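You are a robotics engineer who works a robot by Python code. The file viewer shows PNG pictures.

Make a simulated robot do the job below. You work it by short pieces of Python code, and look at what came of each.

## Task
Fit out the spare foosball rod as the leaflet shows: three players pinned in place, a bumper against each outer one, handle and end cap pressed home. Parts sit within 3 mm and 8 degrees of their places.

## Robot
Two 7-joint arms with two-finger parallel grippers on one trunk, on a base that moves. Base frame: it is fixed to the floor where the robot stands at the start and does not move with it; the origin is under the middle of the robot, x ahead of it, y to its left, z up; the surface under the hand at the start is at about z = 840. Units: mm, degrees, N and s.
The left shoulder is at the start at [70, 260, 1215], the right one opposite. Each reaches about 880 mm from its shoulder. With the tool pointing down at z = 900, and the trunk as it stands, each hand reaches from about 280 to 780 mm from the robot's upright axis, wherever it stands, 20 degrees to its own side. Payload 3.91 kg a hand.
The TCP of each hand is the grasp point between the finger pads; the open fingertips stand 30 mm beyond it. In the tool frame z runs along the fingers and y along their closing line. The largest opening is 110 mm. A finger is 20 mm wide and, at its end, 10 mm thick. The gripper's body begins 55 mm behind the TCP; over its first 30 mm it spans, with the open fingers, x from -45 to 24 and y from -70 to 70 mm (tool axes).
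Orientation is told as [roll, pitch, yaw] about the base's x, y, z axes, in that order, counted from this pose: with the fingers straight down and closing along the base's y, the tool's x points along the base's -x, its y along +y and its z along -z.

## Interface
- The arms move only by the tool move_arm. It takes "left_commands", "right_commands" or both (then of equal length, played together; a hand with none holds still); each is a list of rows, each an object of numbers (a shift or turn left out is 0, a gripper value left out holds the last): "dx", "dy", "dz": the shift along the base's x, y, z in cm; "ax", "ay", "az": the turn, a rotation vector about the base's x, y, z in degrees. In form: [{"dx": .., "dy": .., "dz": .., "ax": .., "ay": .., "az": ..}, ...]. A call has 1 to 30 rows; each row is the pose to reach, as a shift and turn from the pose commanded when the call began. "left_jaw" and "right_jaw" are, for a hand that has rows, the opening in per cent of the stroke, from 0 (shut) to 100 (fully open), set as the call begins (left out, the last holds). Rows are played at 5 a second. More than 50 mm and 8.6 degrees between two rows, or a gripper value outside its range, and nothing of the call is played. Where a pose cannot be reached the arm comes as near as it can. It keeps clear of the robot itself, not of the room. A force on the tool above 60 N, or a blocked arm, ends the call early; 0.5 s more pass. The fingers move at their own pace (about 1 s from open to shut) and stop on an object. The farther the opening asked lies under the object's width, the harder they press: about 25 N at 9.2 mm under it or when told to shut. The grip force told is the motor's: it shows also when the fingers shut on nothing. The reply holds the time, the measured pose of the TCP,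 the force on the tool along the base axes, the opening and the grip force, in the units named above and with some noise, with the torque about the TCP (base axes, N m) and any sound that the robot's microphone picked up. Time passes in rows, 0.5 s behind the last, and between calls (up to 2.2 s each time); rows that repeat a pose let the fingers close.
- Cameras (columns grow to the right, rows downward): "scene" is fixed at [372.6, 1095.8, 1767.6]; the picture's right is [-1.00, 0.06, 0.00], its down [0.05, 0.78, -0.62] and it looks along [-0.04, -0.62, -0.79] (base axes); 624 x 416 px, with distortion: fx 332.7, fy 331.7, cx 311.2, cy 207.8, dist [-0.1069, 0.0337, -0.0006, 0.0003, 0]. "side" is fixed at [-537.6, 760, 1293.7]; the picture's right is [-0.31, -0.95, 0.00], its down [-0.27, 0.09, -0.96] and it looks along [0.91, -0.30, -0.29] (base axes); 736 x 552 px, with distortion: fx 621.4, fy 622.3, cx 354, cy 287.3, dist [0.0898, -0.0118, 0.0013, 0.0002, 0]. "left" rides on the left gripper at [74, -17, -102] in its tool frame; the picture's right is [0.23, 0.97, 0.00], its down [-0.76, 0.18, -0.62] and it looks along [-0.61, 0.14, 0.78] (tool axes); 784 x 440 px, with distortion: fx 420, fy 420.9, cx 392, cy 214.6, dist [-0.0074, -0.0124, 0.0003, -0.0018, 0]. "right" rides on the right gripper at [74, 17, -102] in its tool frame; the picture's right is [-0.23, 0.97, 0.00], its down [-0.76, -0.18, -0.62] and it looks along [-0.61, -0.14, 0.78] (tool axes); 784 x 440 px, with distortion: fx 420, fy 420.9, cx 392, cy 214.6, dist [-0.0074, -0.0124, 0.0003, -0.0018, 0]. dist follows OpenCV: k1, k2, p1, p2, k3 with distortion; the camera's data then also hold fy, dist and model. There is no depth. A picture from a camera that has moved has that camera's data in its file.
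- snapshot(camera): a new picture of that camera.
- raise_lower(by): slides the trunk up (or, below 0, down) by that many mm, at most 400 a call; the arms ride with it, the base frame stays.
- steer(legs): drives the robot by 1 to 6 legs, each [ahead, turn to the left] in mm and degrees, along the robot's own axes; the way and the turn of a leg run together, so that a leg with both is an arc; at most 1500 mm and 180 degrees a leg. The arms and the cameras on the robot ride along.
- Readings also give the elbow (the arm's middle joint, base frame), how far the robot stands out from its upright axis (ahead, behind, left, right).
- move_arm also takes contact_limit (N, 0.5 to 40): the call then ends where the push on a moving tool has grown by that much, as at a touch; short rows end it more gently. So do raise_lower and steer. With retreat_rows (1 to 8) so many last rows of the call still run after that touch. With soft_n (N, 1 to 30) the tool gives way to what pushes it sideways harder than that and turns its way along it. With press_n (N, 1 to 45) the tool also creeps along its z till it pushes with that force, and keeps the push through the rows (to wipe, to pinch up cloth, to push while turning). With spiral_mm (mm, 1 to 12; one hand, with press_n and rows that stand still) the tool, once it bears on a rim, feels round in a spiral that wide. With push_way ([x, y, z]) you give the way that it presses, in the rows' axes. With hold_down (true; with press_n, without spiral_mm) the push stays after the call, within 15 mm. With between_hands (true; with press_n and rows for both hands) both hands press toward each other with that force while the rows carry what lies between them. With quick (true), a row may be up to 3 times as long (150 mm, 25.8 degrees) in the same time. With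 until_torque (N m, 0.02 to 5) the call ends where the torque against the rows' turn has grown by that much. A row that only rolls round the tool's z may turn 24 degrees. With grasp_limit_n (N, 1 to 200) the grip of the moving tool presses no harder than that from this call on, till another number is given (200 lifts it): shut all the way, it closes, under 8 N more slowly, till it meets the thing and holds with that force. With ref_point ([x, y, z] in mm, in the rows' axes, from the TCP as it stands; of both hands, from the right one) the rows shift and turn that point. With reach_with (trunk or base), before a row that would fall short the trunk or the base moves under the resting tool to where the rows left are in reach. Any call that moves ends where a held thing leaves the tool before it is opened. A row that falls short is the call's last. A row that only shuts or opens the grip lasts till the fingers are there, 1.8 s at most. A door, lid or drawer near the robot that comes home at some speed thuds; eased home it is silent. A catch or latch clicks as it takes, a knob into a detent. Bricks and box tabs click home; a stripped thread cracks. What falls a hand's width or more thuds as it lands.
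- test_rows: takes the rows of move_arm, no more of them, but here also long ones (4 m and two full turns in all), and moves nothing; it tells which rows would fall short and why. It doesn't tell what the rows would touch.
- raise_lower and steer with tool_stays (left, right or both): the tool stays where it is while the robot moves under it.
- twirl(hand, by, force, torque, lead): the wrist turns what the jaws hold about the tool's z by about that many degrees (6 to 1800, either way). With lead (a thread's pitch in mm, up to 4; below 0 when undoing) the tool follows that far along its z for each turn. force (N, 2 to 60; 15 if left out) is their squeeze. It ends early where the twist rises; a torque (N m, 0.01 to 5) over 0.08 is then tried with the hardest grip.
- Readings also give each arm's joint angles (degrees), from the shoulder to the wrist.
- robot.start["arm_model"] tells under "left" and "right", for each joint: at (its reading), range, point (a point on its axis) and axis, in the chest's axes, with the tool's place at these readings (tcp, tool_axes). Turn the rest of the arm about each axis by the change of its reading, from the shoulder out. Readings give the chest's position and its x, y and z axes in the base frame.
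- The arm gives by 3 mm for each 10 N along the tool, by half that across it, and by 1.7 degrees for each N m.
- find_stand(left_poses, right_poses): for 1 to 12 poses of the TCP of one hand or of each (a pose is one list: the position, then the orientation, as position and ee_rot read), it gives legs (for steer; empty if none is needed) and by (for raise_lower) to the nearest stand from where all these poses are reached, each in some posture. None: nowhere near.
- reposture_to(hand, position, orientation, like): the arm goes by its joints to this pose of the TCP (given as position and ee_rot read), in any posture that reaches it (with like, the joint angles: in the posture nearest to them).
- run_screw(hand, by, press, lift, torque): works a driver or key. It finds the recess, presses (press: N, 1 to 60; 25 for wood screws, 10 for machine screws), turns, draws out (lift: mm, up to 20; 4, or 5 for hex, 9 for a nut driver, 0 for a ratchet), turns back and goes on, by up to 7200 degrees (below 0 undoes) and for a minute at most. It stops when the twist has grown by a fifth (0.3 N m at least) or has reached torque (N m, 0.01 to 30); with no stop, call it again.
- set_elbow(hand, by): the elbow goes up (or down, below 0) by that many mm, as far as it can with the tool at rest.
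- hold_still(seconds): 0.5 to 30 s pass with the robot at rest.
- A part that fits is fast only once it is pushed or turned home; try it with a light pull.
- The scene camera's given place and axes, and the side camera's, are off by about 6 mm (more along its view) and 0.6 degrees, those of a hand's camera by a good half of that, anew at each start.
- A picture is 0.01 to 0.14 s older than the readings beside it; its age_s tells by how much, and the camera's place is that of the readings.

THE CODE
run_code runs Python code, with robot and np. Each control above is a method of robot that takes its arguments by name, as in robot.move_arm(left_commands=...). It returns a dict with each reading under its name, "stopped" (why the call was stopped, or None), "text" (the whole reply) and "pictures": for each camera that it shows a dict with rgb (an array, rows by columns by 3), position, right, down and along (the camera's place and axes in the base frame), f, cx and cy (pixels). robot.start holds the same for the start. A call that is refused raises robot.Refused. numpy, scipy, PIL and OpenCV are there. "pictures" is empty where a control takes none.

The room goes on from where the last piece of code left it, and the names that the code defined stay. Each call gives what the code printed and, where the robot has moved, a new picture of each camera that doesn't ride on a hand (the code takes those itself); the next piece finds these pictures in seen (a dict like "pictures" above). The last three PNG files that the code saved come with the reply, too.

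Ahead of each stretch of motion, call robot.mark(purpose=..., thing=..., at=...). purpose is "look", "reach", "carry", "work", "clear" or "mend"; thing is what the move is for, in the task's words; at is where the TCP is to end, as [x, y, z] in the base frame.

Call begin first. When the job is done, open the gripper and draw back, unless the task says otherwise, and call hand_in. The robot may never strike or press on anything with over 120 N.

Request:
begin()

```text
The code runs in /workdir/runs/start0.
t: 0.0
left_position: [414.4, 478.0, 1211.9]
left_ee_rot: [0.1, -0.1, 0.1]
left_ft_force: [-0.4, -0.1, 0.3]
left_ft_torque: [-0.01, -0.01, -0.05]
left_opening: 110.2
left_grasp_force: 0.0
left_joint angles: [-13.0, 137.7, 17.0, 106.0, -72.3, 43.4, 126.2]
left_elbow: [161.6, 510.2, 1487.0]
right_position: [456.4, -30.8, 1215.7]
right_ee_rot: [-0.1, -0.1, 0.0]
right_ft_force: [0.3, 0.0, -1.2]
right_ft_torque: [-0.01, 0.0, 0.04]
right_opening: 110.1
right_grasp_force: 0.0
right_joint angles: [144.2, 1.9, -117.9, 97.6, -56.2, 50.4, -172.5]
right_elbow: [304.1, -243.7, 1514.6]
trunk travel left (down, up): [-725.0, 215.0]
robot x, y, heading: [2.0, -2.0, 0.1]
stands out: [503.0, 284.0, 590.0, 330.0]
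chest position: [0.4, 0.4, 1215.0]
chest axes: [[1.0, 0.0, -0.0001], [0.0, 1.0, -0.0002], [0.0001, 0.0002, 1.0]]
at 0 s; pictures: scene, side
```

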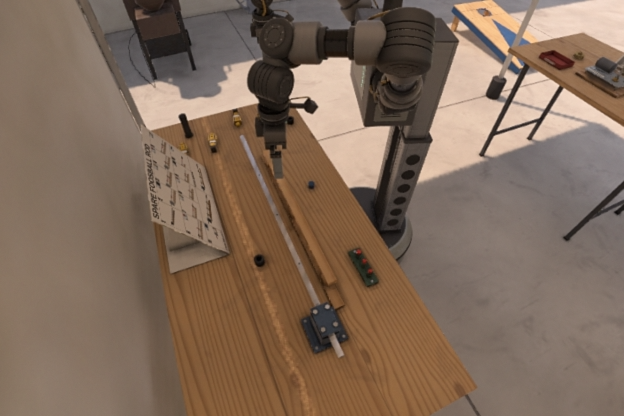

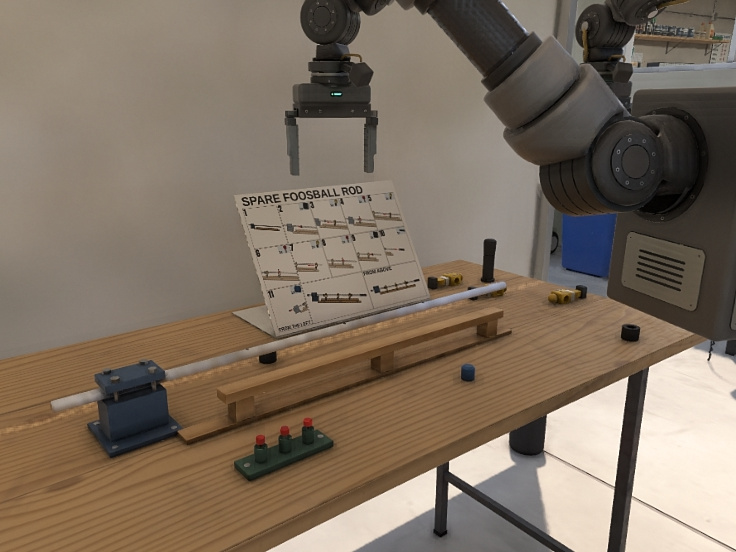

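```python
from PIL import Image
import cv2, json
print(robot.start.keys())
for k,v in robot.start.items():
    if k not in ('pictures',): print(k, v)
P={}
for c in ['scene','side','left','right']:
    r=robot.snapshot(camera=c)
    print(r.keys())
    p=r['pictures'][c]
    P[c]=p
    print(c,{k:v for k,v in p.items() if k!='rgb'})
Image.fromarray(P['left']['rgb']).resize((1568,880),Image.LANCZOS).save('l.png')
Image.fromarray(P['right']['rgb']).resize((1568,880),Image.LANCZOS).save('r.png')
Image.fromarray(P['side']['rgb'][170:350,220:440]).resize((1320,1080),Image.LANCZOS).save('s.png')
```

```text
dict_keys(['stopped', 'text', 't', 'left_position', 'left_ee_rot', 'left_ft_force', 'left_ft_torque', 'left_opening', 'left_grasp_force', 'left_joint angles', 'left_elbow', 'right_position', 'right_ee_rot', 'right_ft_force', 'right_ft_torque', 'right_opening', 'right_grasp_force', 'right_joint angles', 'right_elbow', 'trunk travel left (down, up)', 'robot x, y, heading', 'stands out', 'chest position', 'chest axes', 'pictures', 'arm_model'])
stopped None
text t: 0.0
left_position: [414.4, 478.0, 1211.9]
left_ee_rot: [0.1, -0.1, 0.1]
left_ft_force: [-0.4, -0.1, 0.3]
left_ft_torque: [-0.01, -0.01, -0.05]
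left_opening: 110.2
left_grasp_force: 0.0
left_joint angles: [-13.0, 137.7, 17.0, 106.0, -72.3, 43.4, 126.2]
left_elbow: [161.6, 510.2, 1487.0]
right_position: [456.4, -30.8, 1215.7]
right_ee_rot: [-0.1, -0.1, 0.0]
right_ft_force: [0.3, 0.0, -1.2]
right_ft_torque: [-0.01, 0.0, 0.04]
right_opening: 110.1
right_grasp_force: 0.0
right_joint angles: [144.2, 1.9, -117.9, 97.6, -56.2, 50.4, -172.5]
right_elbow: [304.1, -243.7, 1514.6]
trunk travel left (down, up): [-725.0, 215.0]
robot x, y, heading: [2.0, -2.0, 0.1]
stands out: [503.0, 284.0, 590.0, 330.0]
chest position: [0.4, 0.4, 1215.0]
chest axes: [[1.0, 0.0, -0.0001], [0.0, 1.0, -0.0002], [0.0001, 0.0002, 1.0]]
t 0.0
left_position [414.4, 478.0, 1211.9]
left_ee_rot [0.1, -0.1, 0.1]
left_ft_force [-0.4, -0.1, 0.3]
left_ft_torque [-0.01, -0.01, -0.05]
left_opening 110.2
left_grasp_force 0.0
left_joint angles [-13.0, 137.7, 17.0, 106.0, -72.3, 43.4, 126.2]
left_elbow [161.6, 510.2, 1487.0]
right_position [456.4, -30.8, 1215.7]
right_ee_rot [-0.1, -0.1, 0.0]
right_ft_force [0.3, 0.0, -1.2]
right_ft_torque [-0.01, 0.0, 0.04]
right_opening 110.1
right_grasp_force 0.0
right_joint angles [144.2, 1.9, -117.9, 97.6, -56.2, 50.4, -172.5]
right_elbow [304.1, -243.7, 1514.6]
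trunk travel left (down, up) [-725.0, 215.0]
robot x, y, heading [2.0, -2.0, 0.1]
stands out [503.0, 284.0, 590.0, 330.0]
chest position [0.4, 0.4, 1215.0]
chest axes [[1.0, 0.0, -0.0001], [0.0, 1.0, -0.0002], [0.0001, 0.0002, 1.0]]
arm_model {'left': {'at': [-13.0, 137.72, 17.03, 106.0, -72.3, 43.36, 126.18], 'range': [[-66.0, 170.0], [-23.0, 147.0], [-147.0, 147.0], [2.0, 144.0], [-84.0, 84.0], [-115.0, 115.0], [-172.0, 172.0]], 'point': [[69.8, 187.6, 0.1], [69.8, 259.9, 0.1], [88.7, 336.3, 82.0], [163.0, 507.7, 272.3], [383.4, 434.6, 242.3], [414.8, 477.6, 185.9], [414.8, 477.6, 130.9]], 'axis': [[0.0, -1.0, -0.0002], [0.9744, 0.0, -0.2248], [-0.1663, -0.6727, -0.721], [0.1407, 0.7075, -0.6925], [-0.4289, -0.5869, -0.6867], [-0.8073, 0.5901, 0.0], [-0.0002, -0.0002, 1.0]], 'slides': [False, False, False, False, False, False, False], 'tcp': [414.9, 477.6, -4.1], 'tool_axes': [[-1.0, -0.0002, -0.0002], [-0.0002, 1.0, 0.0002], [0.0002, 0.0002, -1.0]]}, 'right': {'at': [144.17, 1.92, -117.9, 97.6, -56.18, 50.36, -172.46], 'range': [[-66.0, 170.0], [-23.0, 147.0], [-147.0, 147.0], [2.0, 144.0], [-84.0, 84.0], [-115.0, 115.0], [-172.0, 172.0]], 'point': [[69.8, -188.0, 0.0], [69.8, -260.4, 0.0], [136.2, -264.2, 92.0], [303.5, -245.7, 299.0], [396.4, -38.9, 240.5], [455.6, -31.0, 191.1], [455.6, -31.0, 136.1]], 'axis': [[0.0, -1.0, -0.0002], [0.8109, 0.0001, -0.5852], [0.5849, -0.0336, 0.8104], [-0.7075, 0.4675, 0.53], [0.6322, 0.0835, 0.7703], [-0.1314, 0.9913, 0.0003], [0.0003, 0.0004, -1.0]], 'slides': [False, False, False, False, False, False, False], 'tcp': [455.6, -31.0, 1.1], 'tool_axes': [[-1.0, -0.0001, -0.0003], [-0.0001, 1.0, 0.0004], [0.0003, 0.0004, -1.0]]}}
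dict_keys(['stopped', 'text', 'taken', 'pictures'])
scene {'position': array([ 372.6, 1095.8, 1767.6]), 'right': array([-0.9981,  0.0624,  0.    ]), 'down': array([ 0.049 ,  0.7841, -0.6187]), 'along': array([-0.0386, -0.6175, -0.7856]), 'f': 332.7, 'cx': 311.2, 'cy': 207.8, 'fy': 331.7, 'dist': array([-0.1069,  0.0337, -0.0006,  0.0003,  0.    ]), 'model': 'radial', 'age_s': 0.023}
dict_keys(['stopped', 'text', 'taken', 'pictures'])
side {'position': array([-537.6,  760. , 1293.7]), 'right': array([-0.3099, -0.9508,  0.    ]), 'down': array([-0.2727,  0.0889, -0.958 ]), 'along': array([ 0.9108, -0.2969, -0.2869]), 'f': 621.4, 'cx': 354.0, 'cy': 287.3, 'fy': 622.3, 'dist': array([ 0.0898, -0.0118,  0.0013,  0.0002,  0.    ]), 'model': 'radial', 'age_s': 0.028}
dict_keys(['stopped', 'text', 'taken', 'pictures'])
left {'position': array([ 340.6,  461.4, 1313.6]), 'right': array([-2.274e-01,  9.738e-01, -1.000e-04]), 'down': array([0.7621, 0.1781, 0.6225]), 'along': array([ 0.6062,  0.1415, -0.7826]), 'f': 420.0, 'cx': 392.0, 'cy': 214.6, 'fy': 420.9, 'dist': array([-0.0074, -0.0124,  0.0003, -0.0018,  0.    ]), 'model': 'radial', 'age_s': 0.046}
dict_keys(['stopped', 'text', 'taken', 'pictures'])
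right {'position': array([ 381.7,  -12.2, 1317.9]), 'right': array([ 2.272e-01,  9.739e-01, -1.000e-04]), 'down': array([ 0.7618, -0.1776,  0.6229]), 'along': array([ 0.6066, -0.1416, -0.7823]), 'f': 420.0, 'cx': 392.0, 'cy': 214.6, 'fy': 420.9, 'dist': array([-0.0074, -0.0124,  0.0003, -0.0018,  0.    ]), 'model': 'radial', 'age_s': 0.031}
at 0 s; pictures: l.png, r.png, s.png
```

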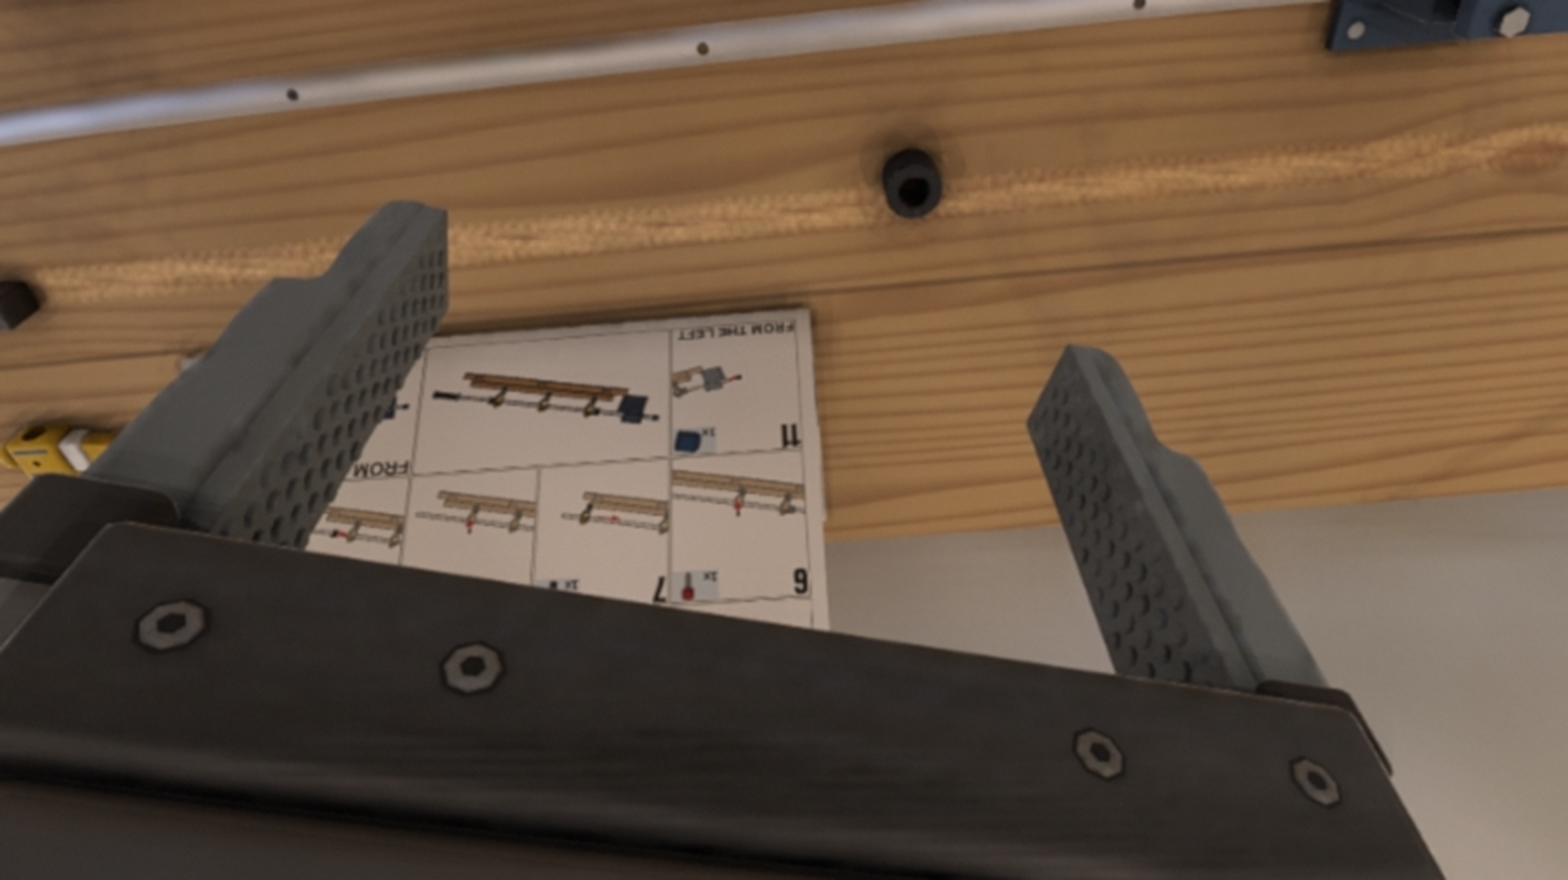

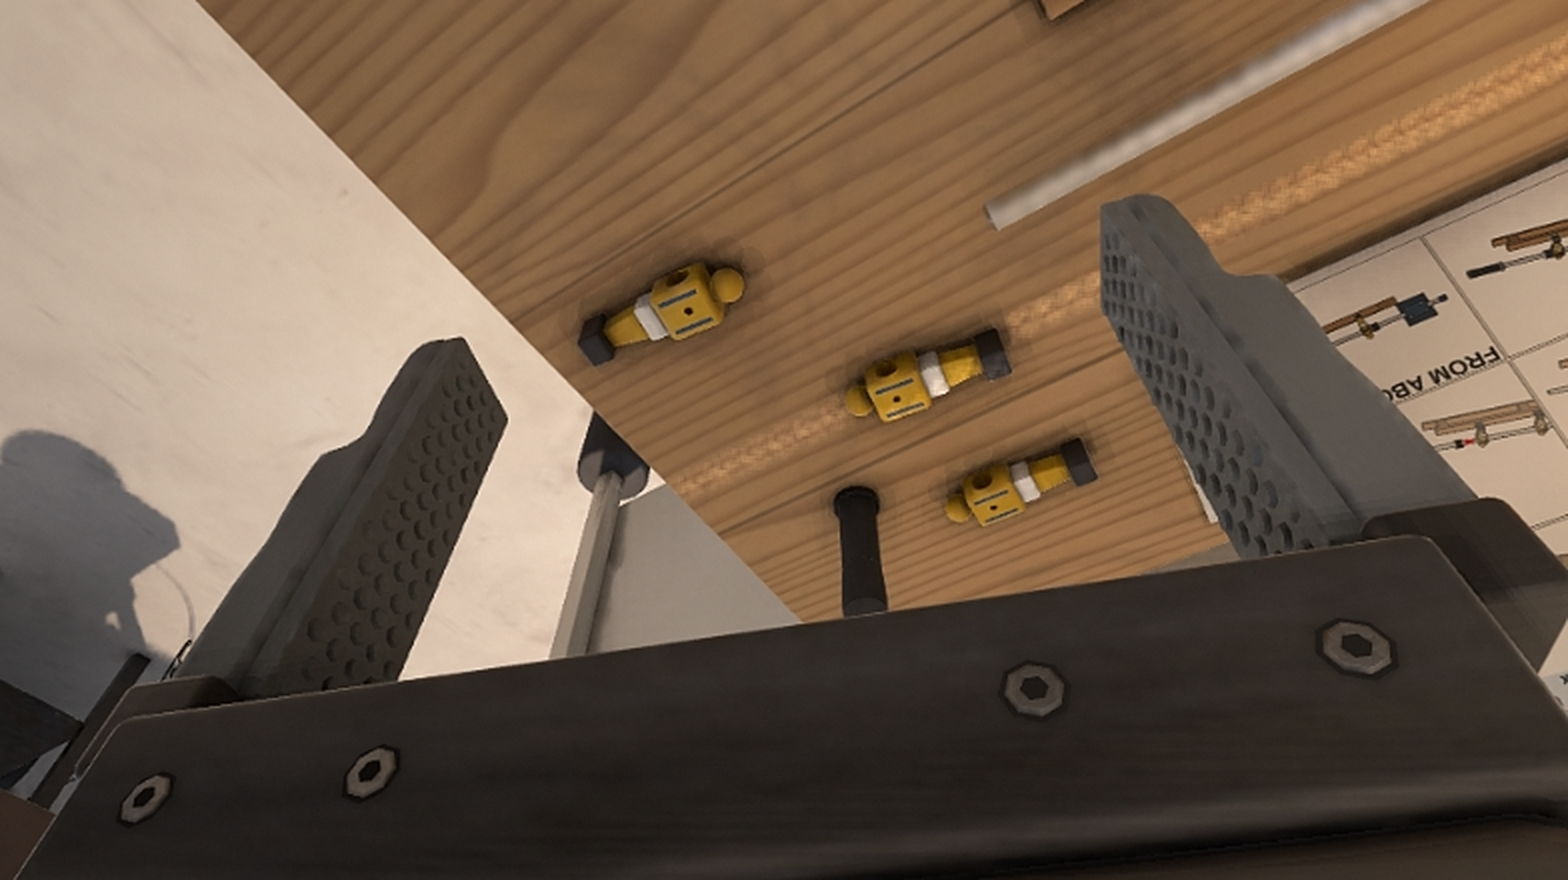

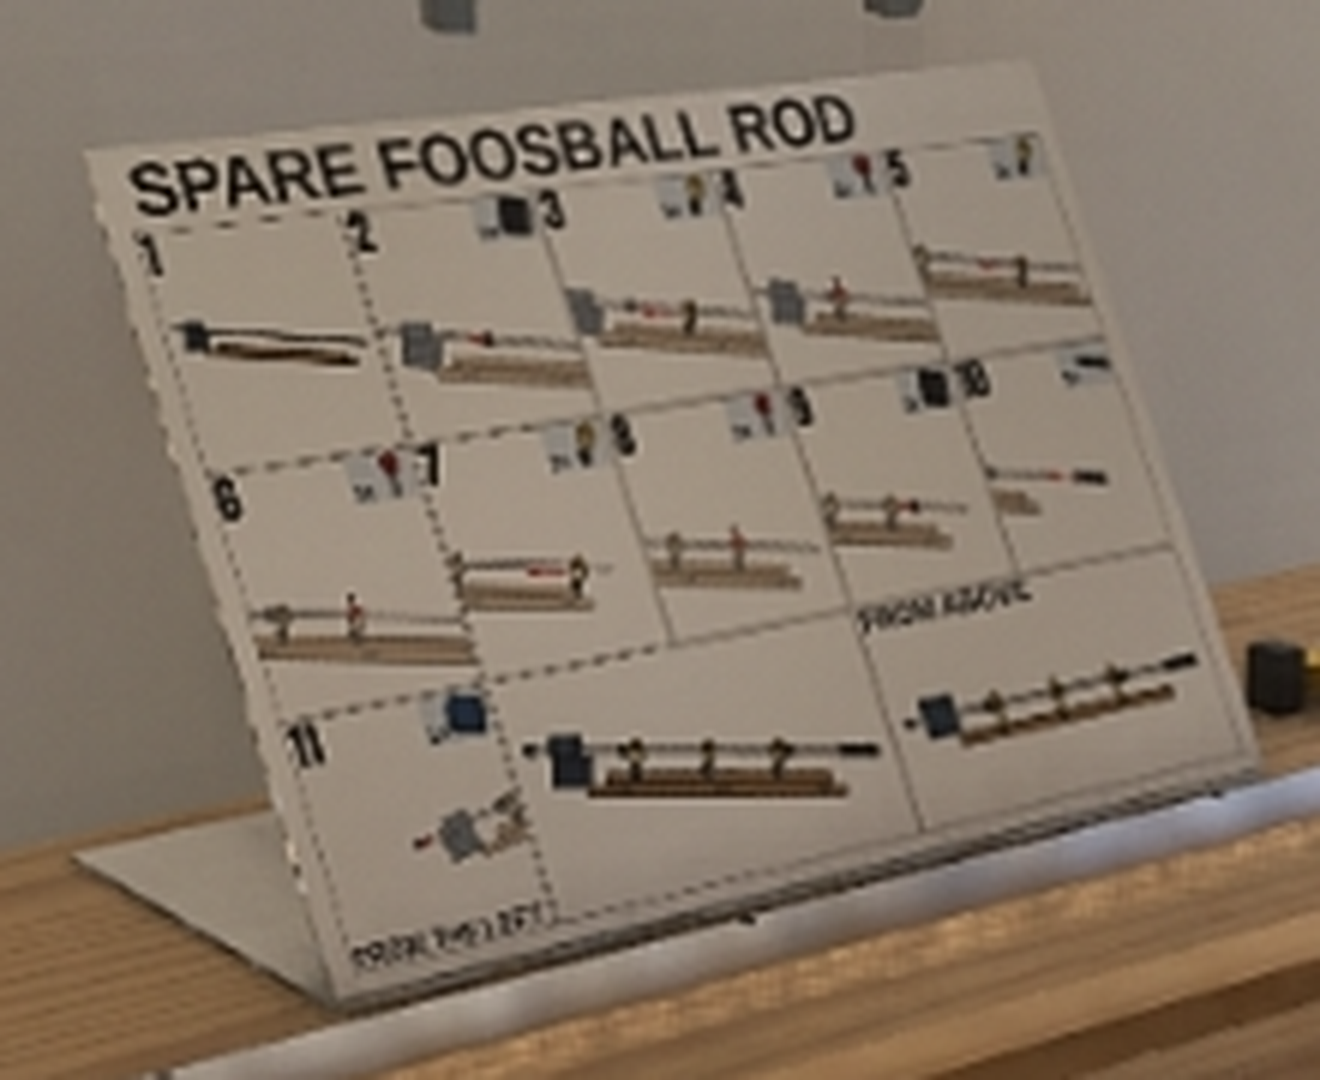

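```python
def avg(c,n=8):
    ims=[]
    for i in range(n):
        p=robot.snapshot(camera=c)['pictures'][c]; ims.append(p['rgb'].astype(float))
    p=dict(p); p['rgb']=np.clip(np.mean(ims,0)+0.5,0,255).astype(np.uint8); return p
def crop(p,x0,y0,x1,y1,s,name,rot=False,gain=1.0,gamma=1.0):
    a=p['rgb'][y0:y1,x0:x1].astype(float)
    a=np.clip(255*(a*gain/255)**gamma,0,255).astype(np.uint8)
    im=Image.fromarray(a).resize((int((x1-x0)*s),int((y1-y0)*s)),Image.BICUBIC)
    if rot: im=im.rotate(180)
    im.save(name)
P0={c:avg(c) for c in ['scene','side','left','right']}
crop(P0['left'],140,140,430,330,5,'a.png',True,1.3)
crop(P0['right'],630,70,784,270,6,'b.png',True,1.3)
crop(P0['right'],270,100,570,320,5,'c.png',False,1.3)
```

```text
at 0 s; pictures: a.png, b.png, c.png
```

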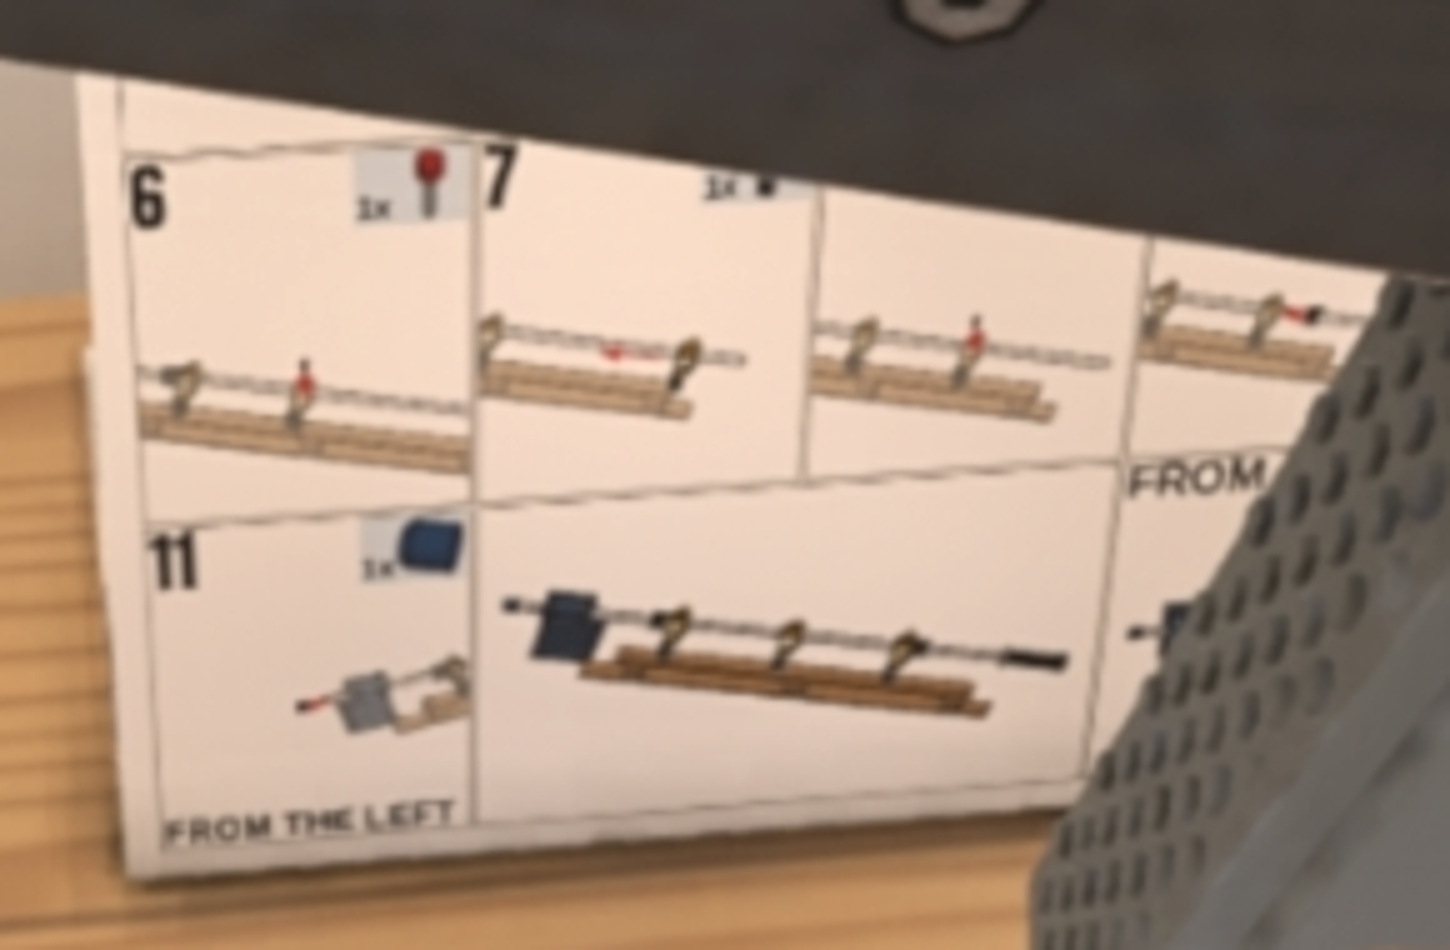

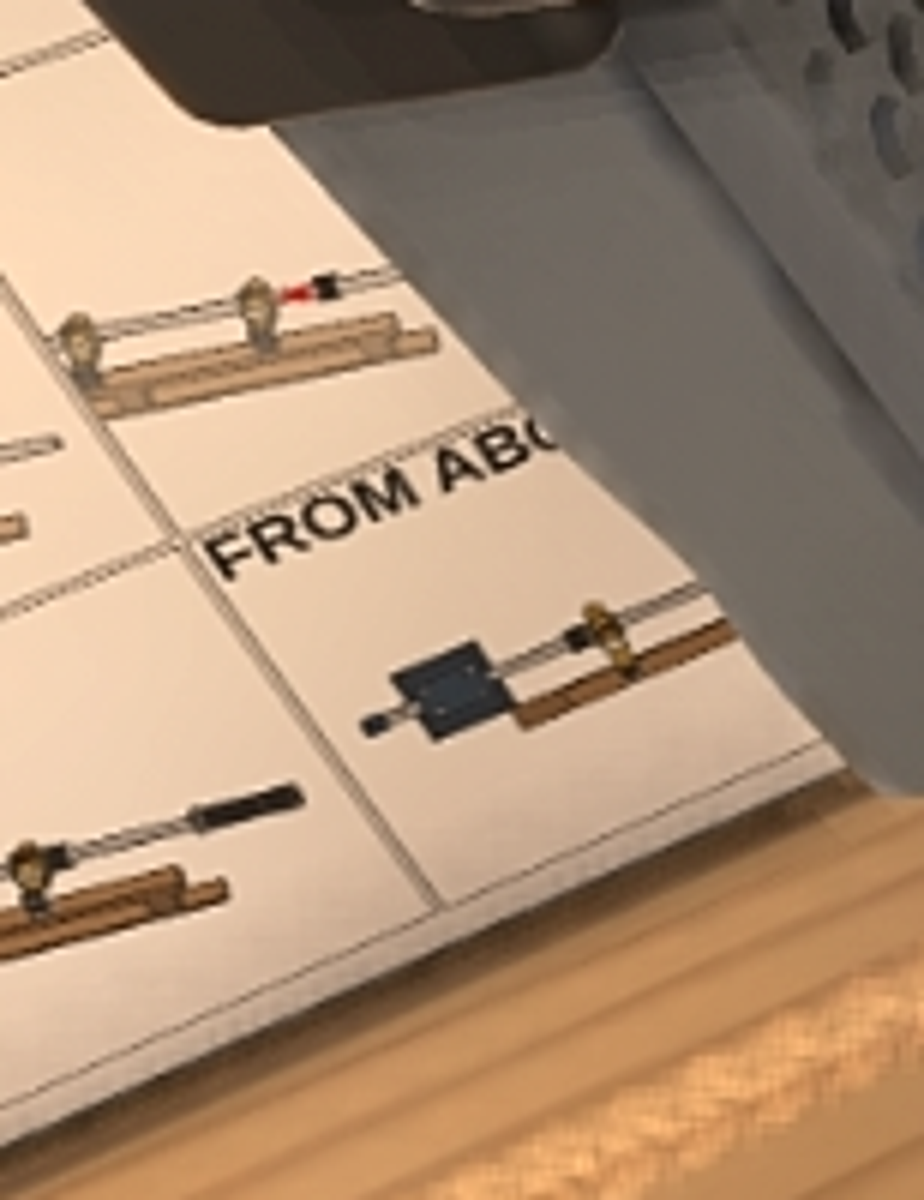

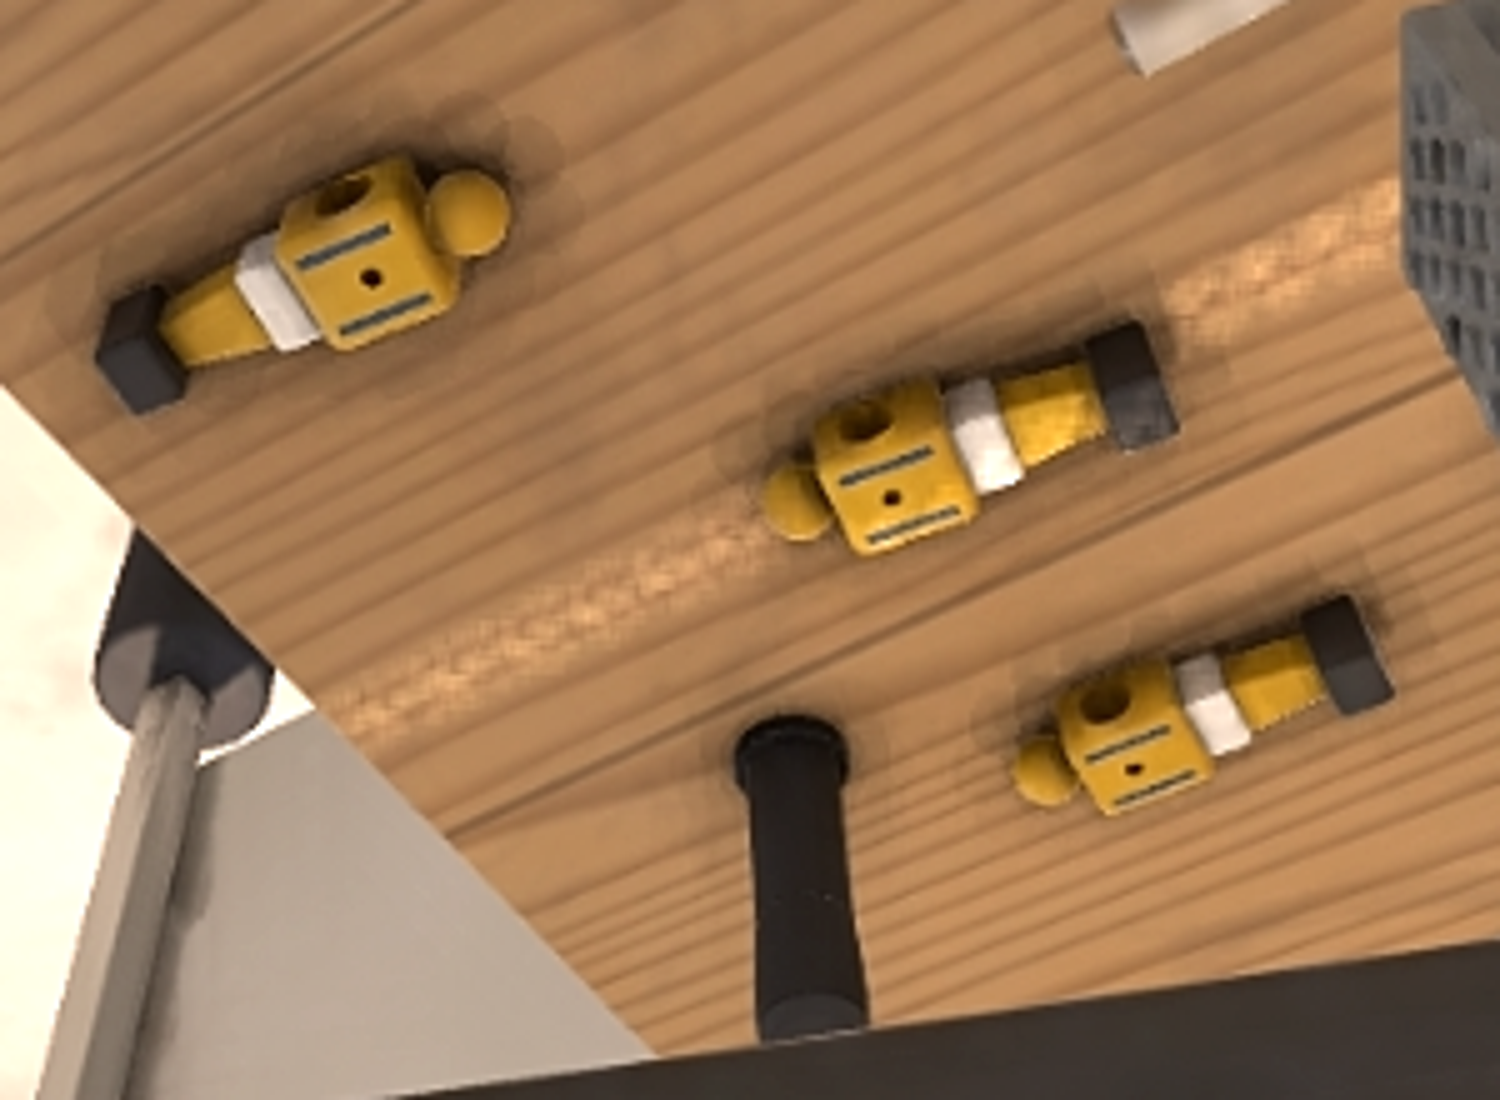

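```python
def gridcrop(p,x0,y0,x1,y1,s,name,step=10,gain=1.0,gamma=1.0,pts=None,lines=None):
    from PIL import ImageDraw
    a=p['rgb'][y0:y1,x0:x1].astype(float)
    a=np.clip(255*np.clip(a*gain/255,0,1)**gamma,0,255).astype(np.uint8)
    im=Image.fromarray(a).resize((int((x1-x0)*s),int((y1-y0)*s)),Image.BICUBIC)
    d=ImageDraw.Draw(im)
    if step:
        for x in range((x0+step-1)//step*step,x1,step):
            X=(x-x0+0.5)*s; d.line([(X,0),(X,8)],fill=(0,255,255)); d.text((X+2,8),str(x),fill=(0,255,255))
        for y in range((y0+step-1)//step*step,y1,step):
            Y=(y-y0+0.5)*s; d.line([(0,Y),(8,Y)],fill=(0,255,255)); d.text((10,Y-5),str(y),fill=(0,255,255))
    if pts is not None:
        for q in pts:
            X=(q[0]-x0+0.5)*s;Y=(q[1]-y0+0.5)*s
            d.line([(X-4,Y),(X+4,Y)],fill=(0,255,0));d.line([(X,Y-4),(X,Y+4)],fill=(0,255,0))
    if lines is not None:
        for L in lines:
            d.line([((q[0]-x0+0.5)*s,(q[1]-y0+0.5)*s) for q in L],fill=(0,255,0))
    im.save(name); return im
def Kd(p): return np.array([[p['f'],0,p['cx']],[0,p['fy'],p['cy']],[0,0,1.]]),np.array(p['dist'],float)
def Rc(p):
    M=np.array([p['right'],p['down'],p['along']],float).T
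    u,_,vt=np.linalg.svd(M); return u@vt
def ray(p,u,v):
    K,d=Kd(p); x=cv2.undistortPointsIter(np.array([[[u,v]]],float),K,d,None,None,(3,50,1e-9))[0,0]
    r=Rc(p)@np.array([x[0],x[1],1.]); return r/np.linalg.norm(r)
def proj(p,X):
    X=np.atleast_2d(np.array(X,float)); K,d=Kd(p)
    c=(X-np.array(p['position']))@Rc(p)
    o,_=cv2.projectPoints(c.reshape(-1,1,3),np.zeros(3),np.zeros(3),K,d); return o.reshape(-1,2)
def onz(p,u,v,z):
    r=ray(p,u,v); o=np.array(p['position']); return o+r*(z-o[2])/r[2]
def tri(obs):
    A=np.zeros((3,3));b=np.zeros(3)
    for p,u,v in obs:
        r=ray(p,u,v);M=np.eye(3)-np.outer(r,r);A+=M;b+=M@np.array(p['position'])
    X=np.linalg.solve(A,b); return X,[np.round(proj(p,X)[0]-[u,v],1) for p,u,v in obs]
np.set_printoptions(precision=2,suppress=True,linewidth=160)
gridcrop(P0['side'],30,330,350,500,5,'a.png',gain=1.4)
gridcrop(P0['side'],400,225,700,400,5,'b.png',gain=1.4)
gridcrop(P0['scene'],150,90,410,370,5,'c.png',gain=1.4)
```

```text
at 0 s; pictures: a.png, b.png, c.png
```

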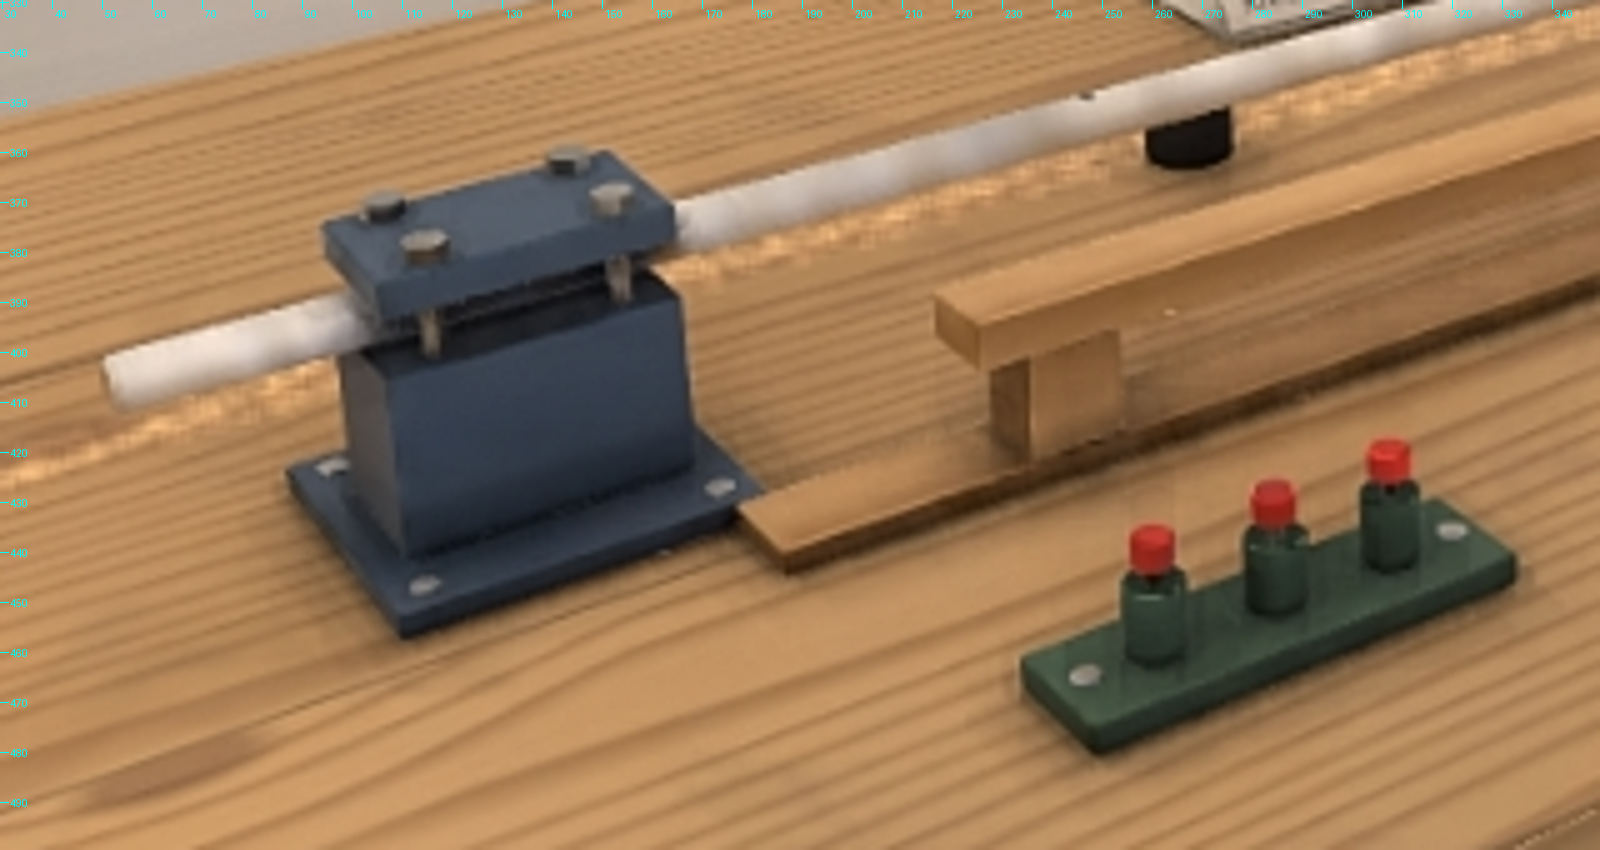

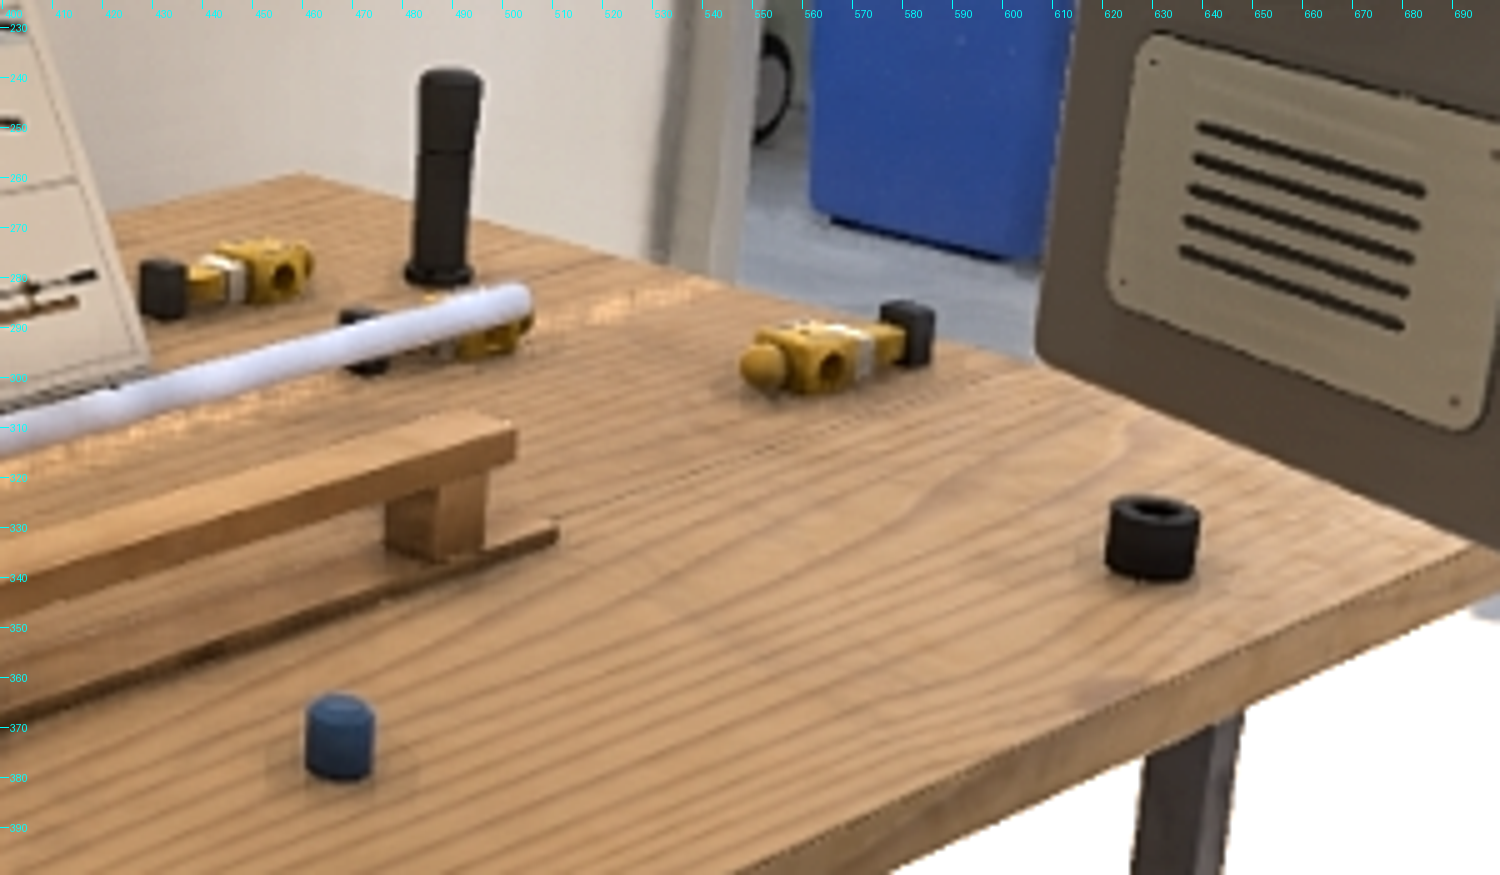

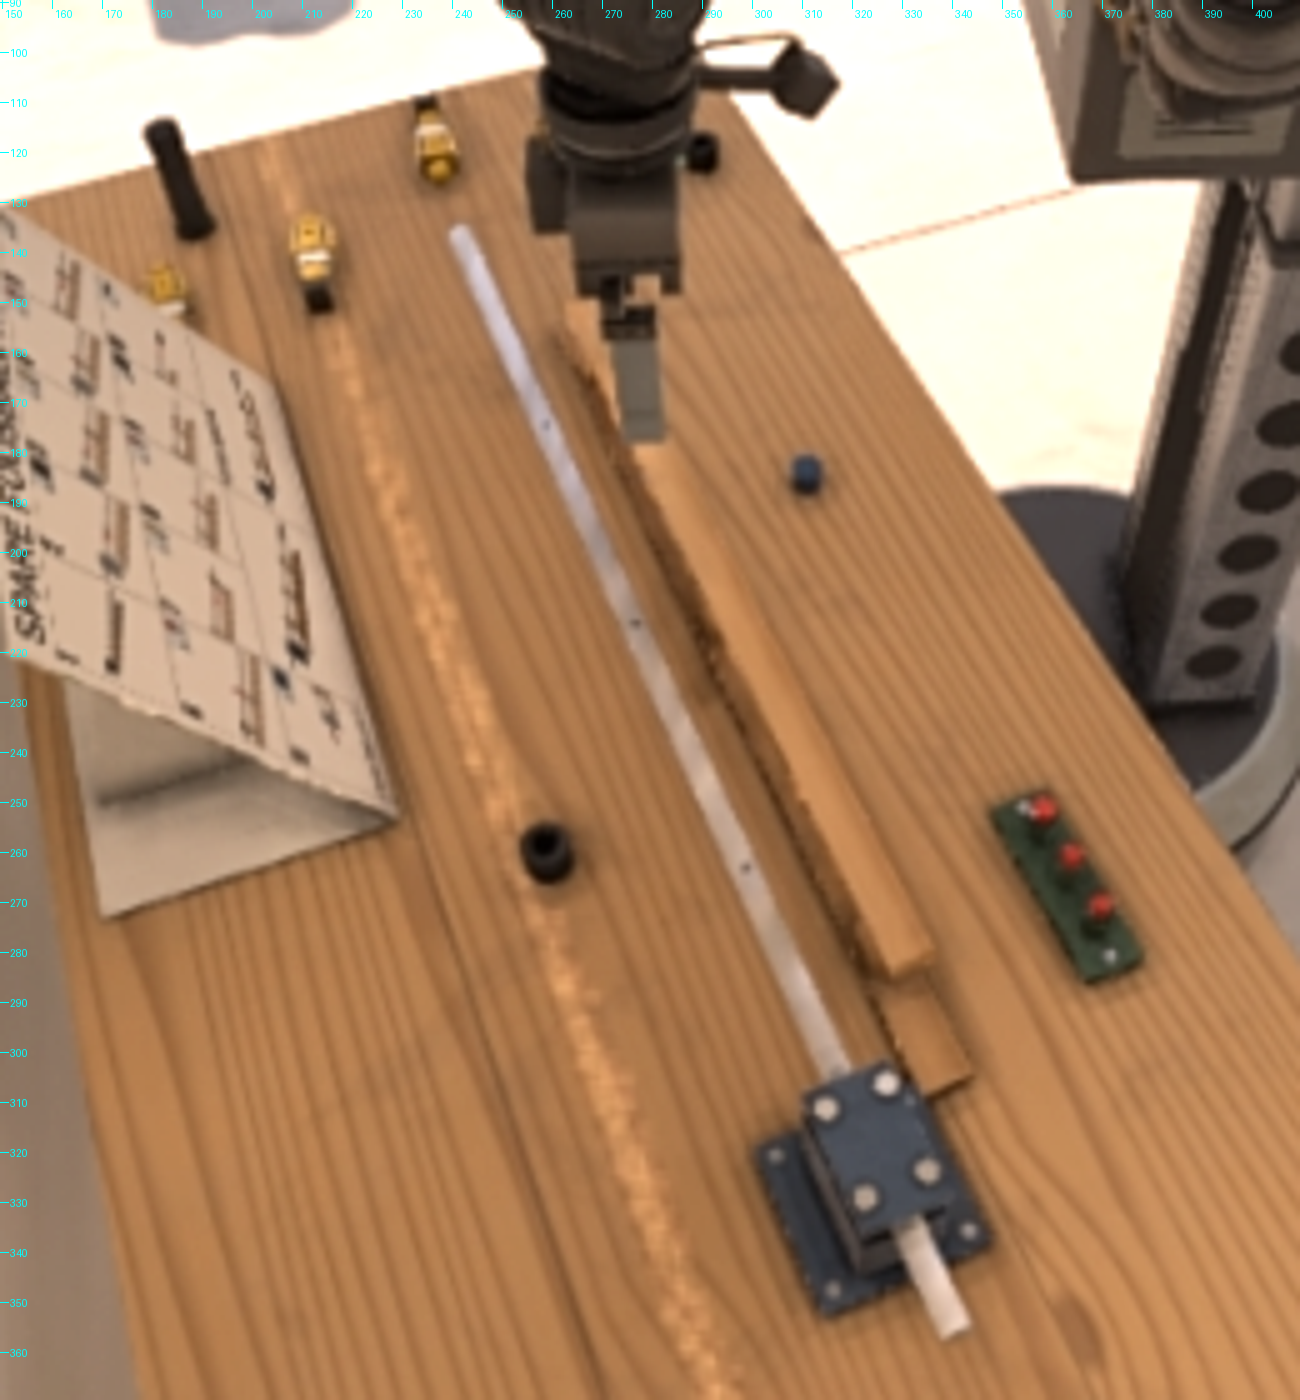

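```python
gridcrop(P0['left'],420,0,784,130,4.3,'a.png',gain=1.4)
gridcrop(P0['left'],0,0,420,260,3.7,'b.png',gain=1.4)
gridcrop(P0['right'],470,0,784,170,5,'c.png',gain=1.3)
```

```text
at 0 s; pictures: a.png, b.png, c.png
```

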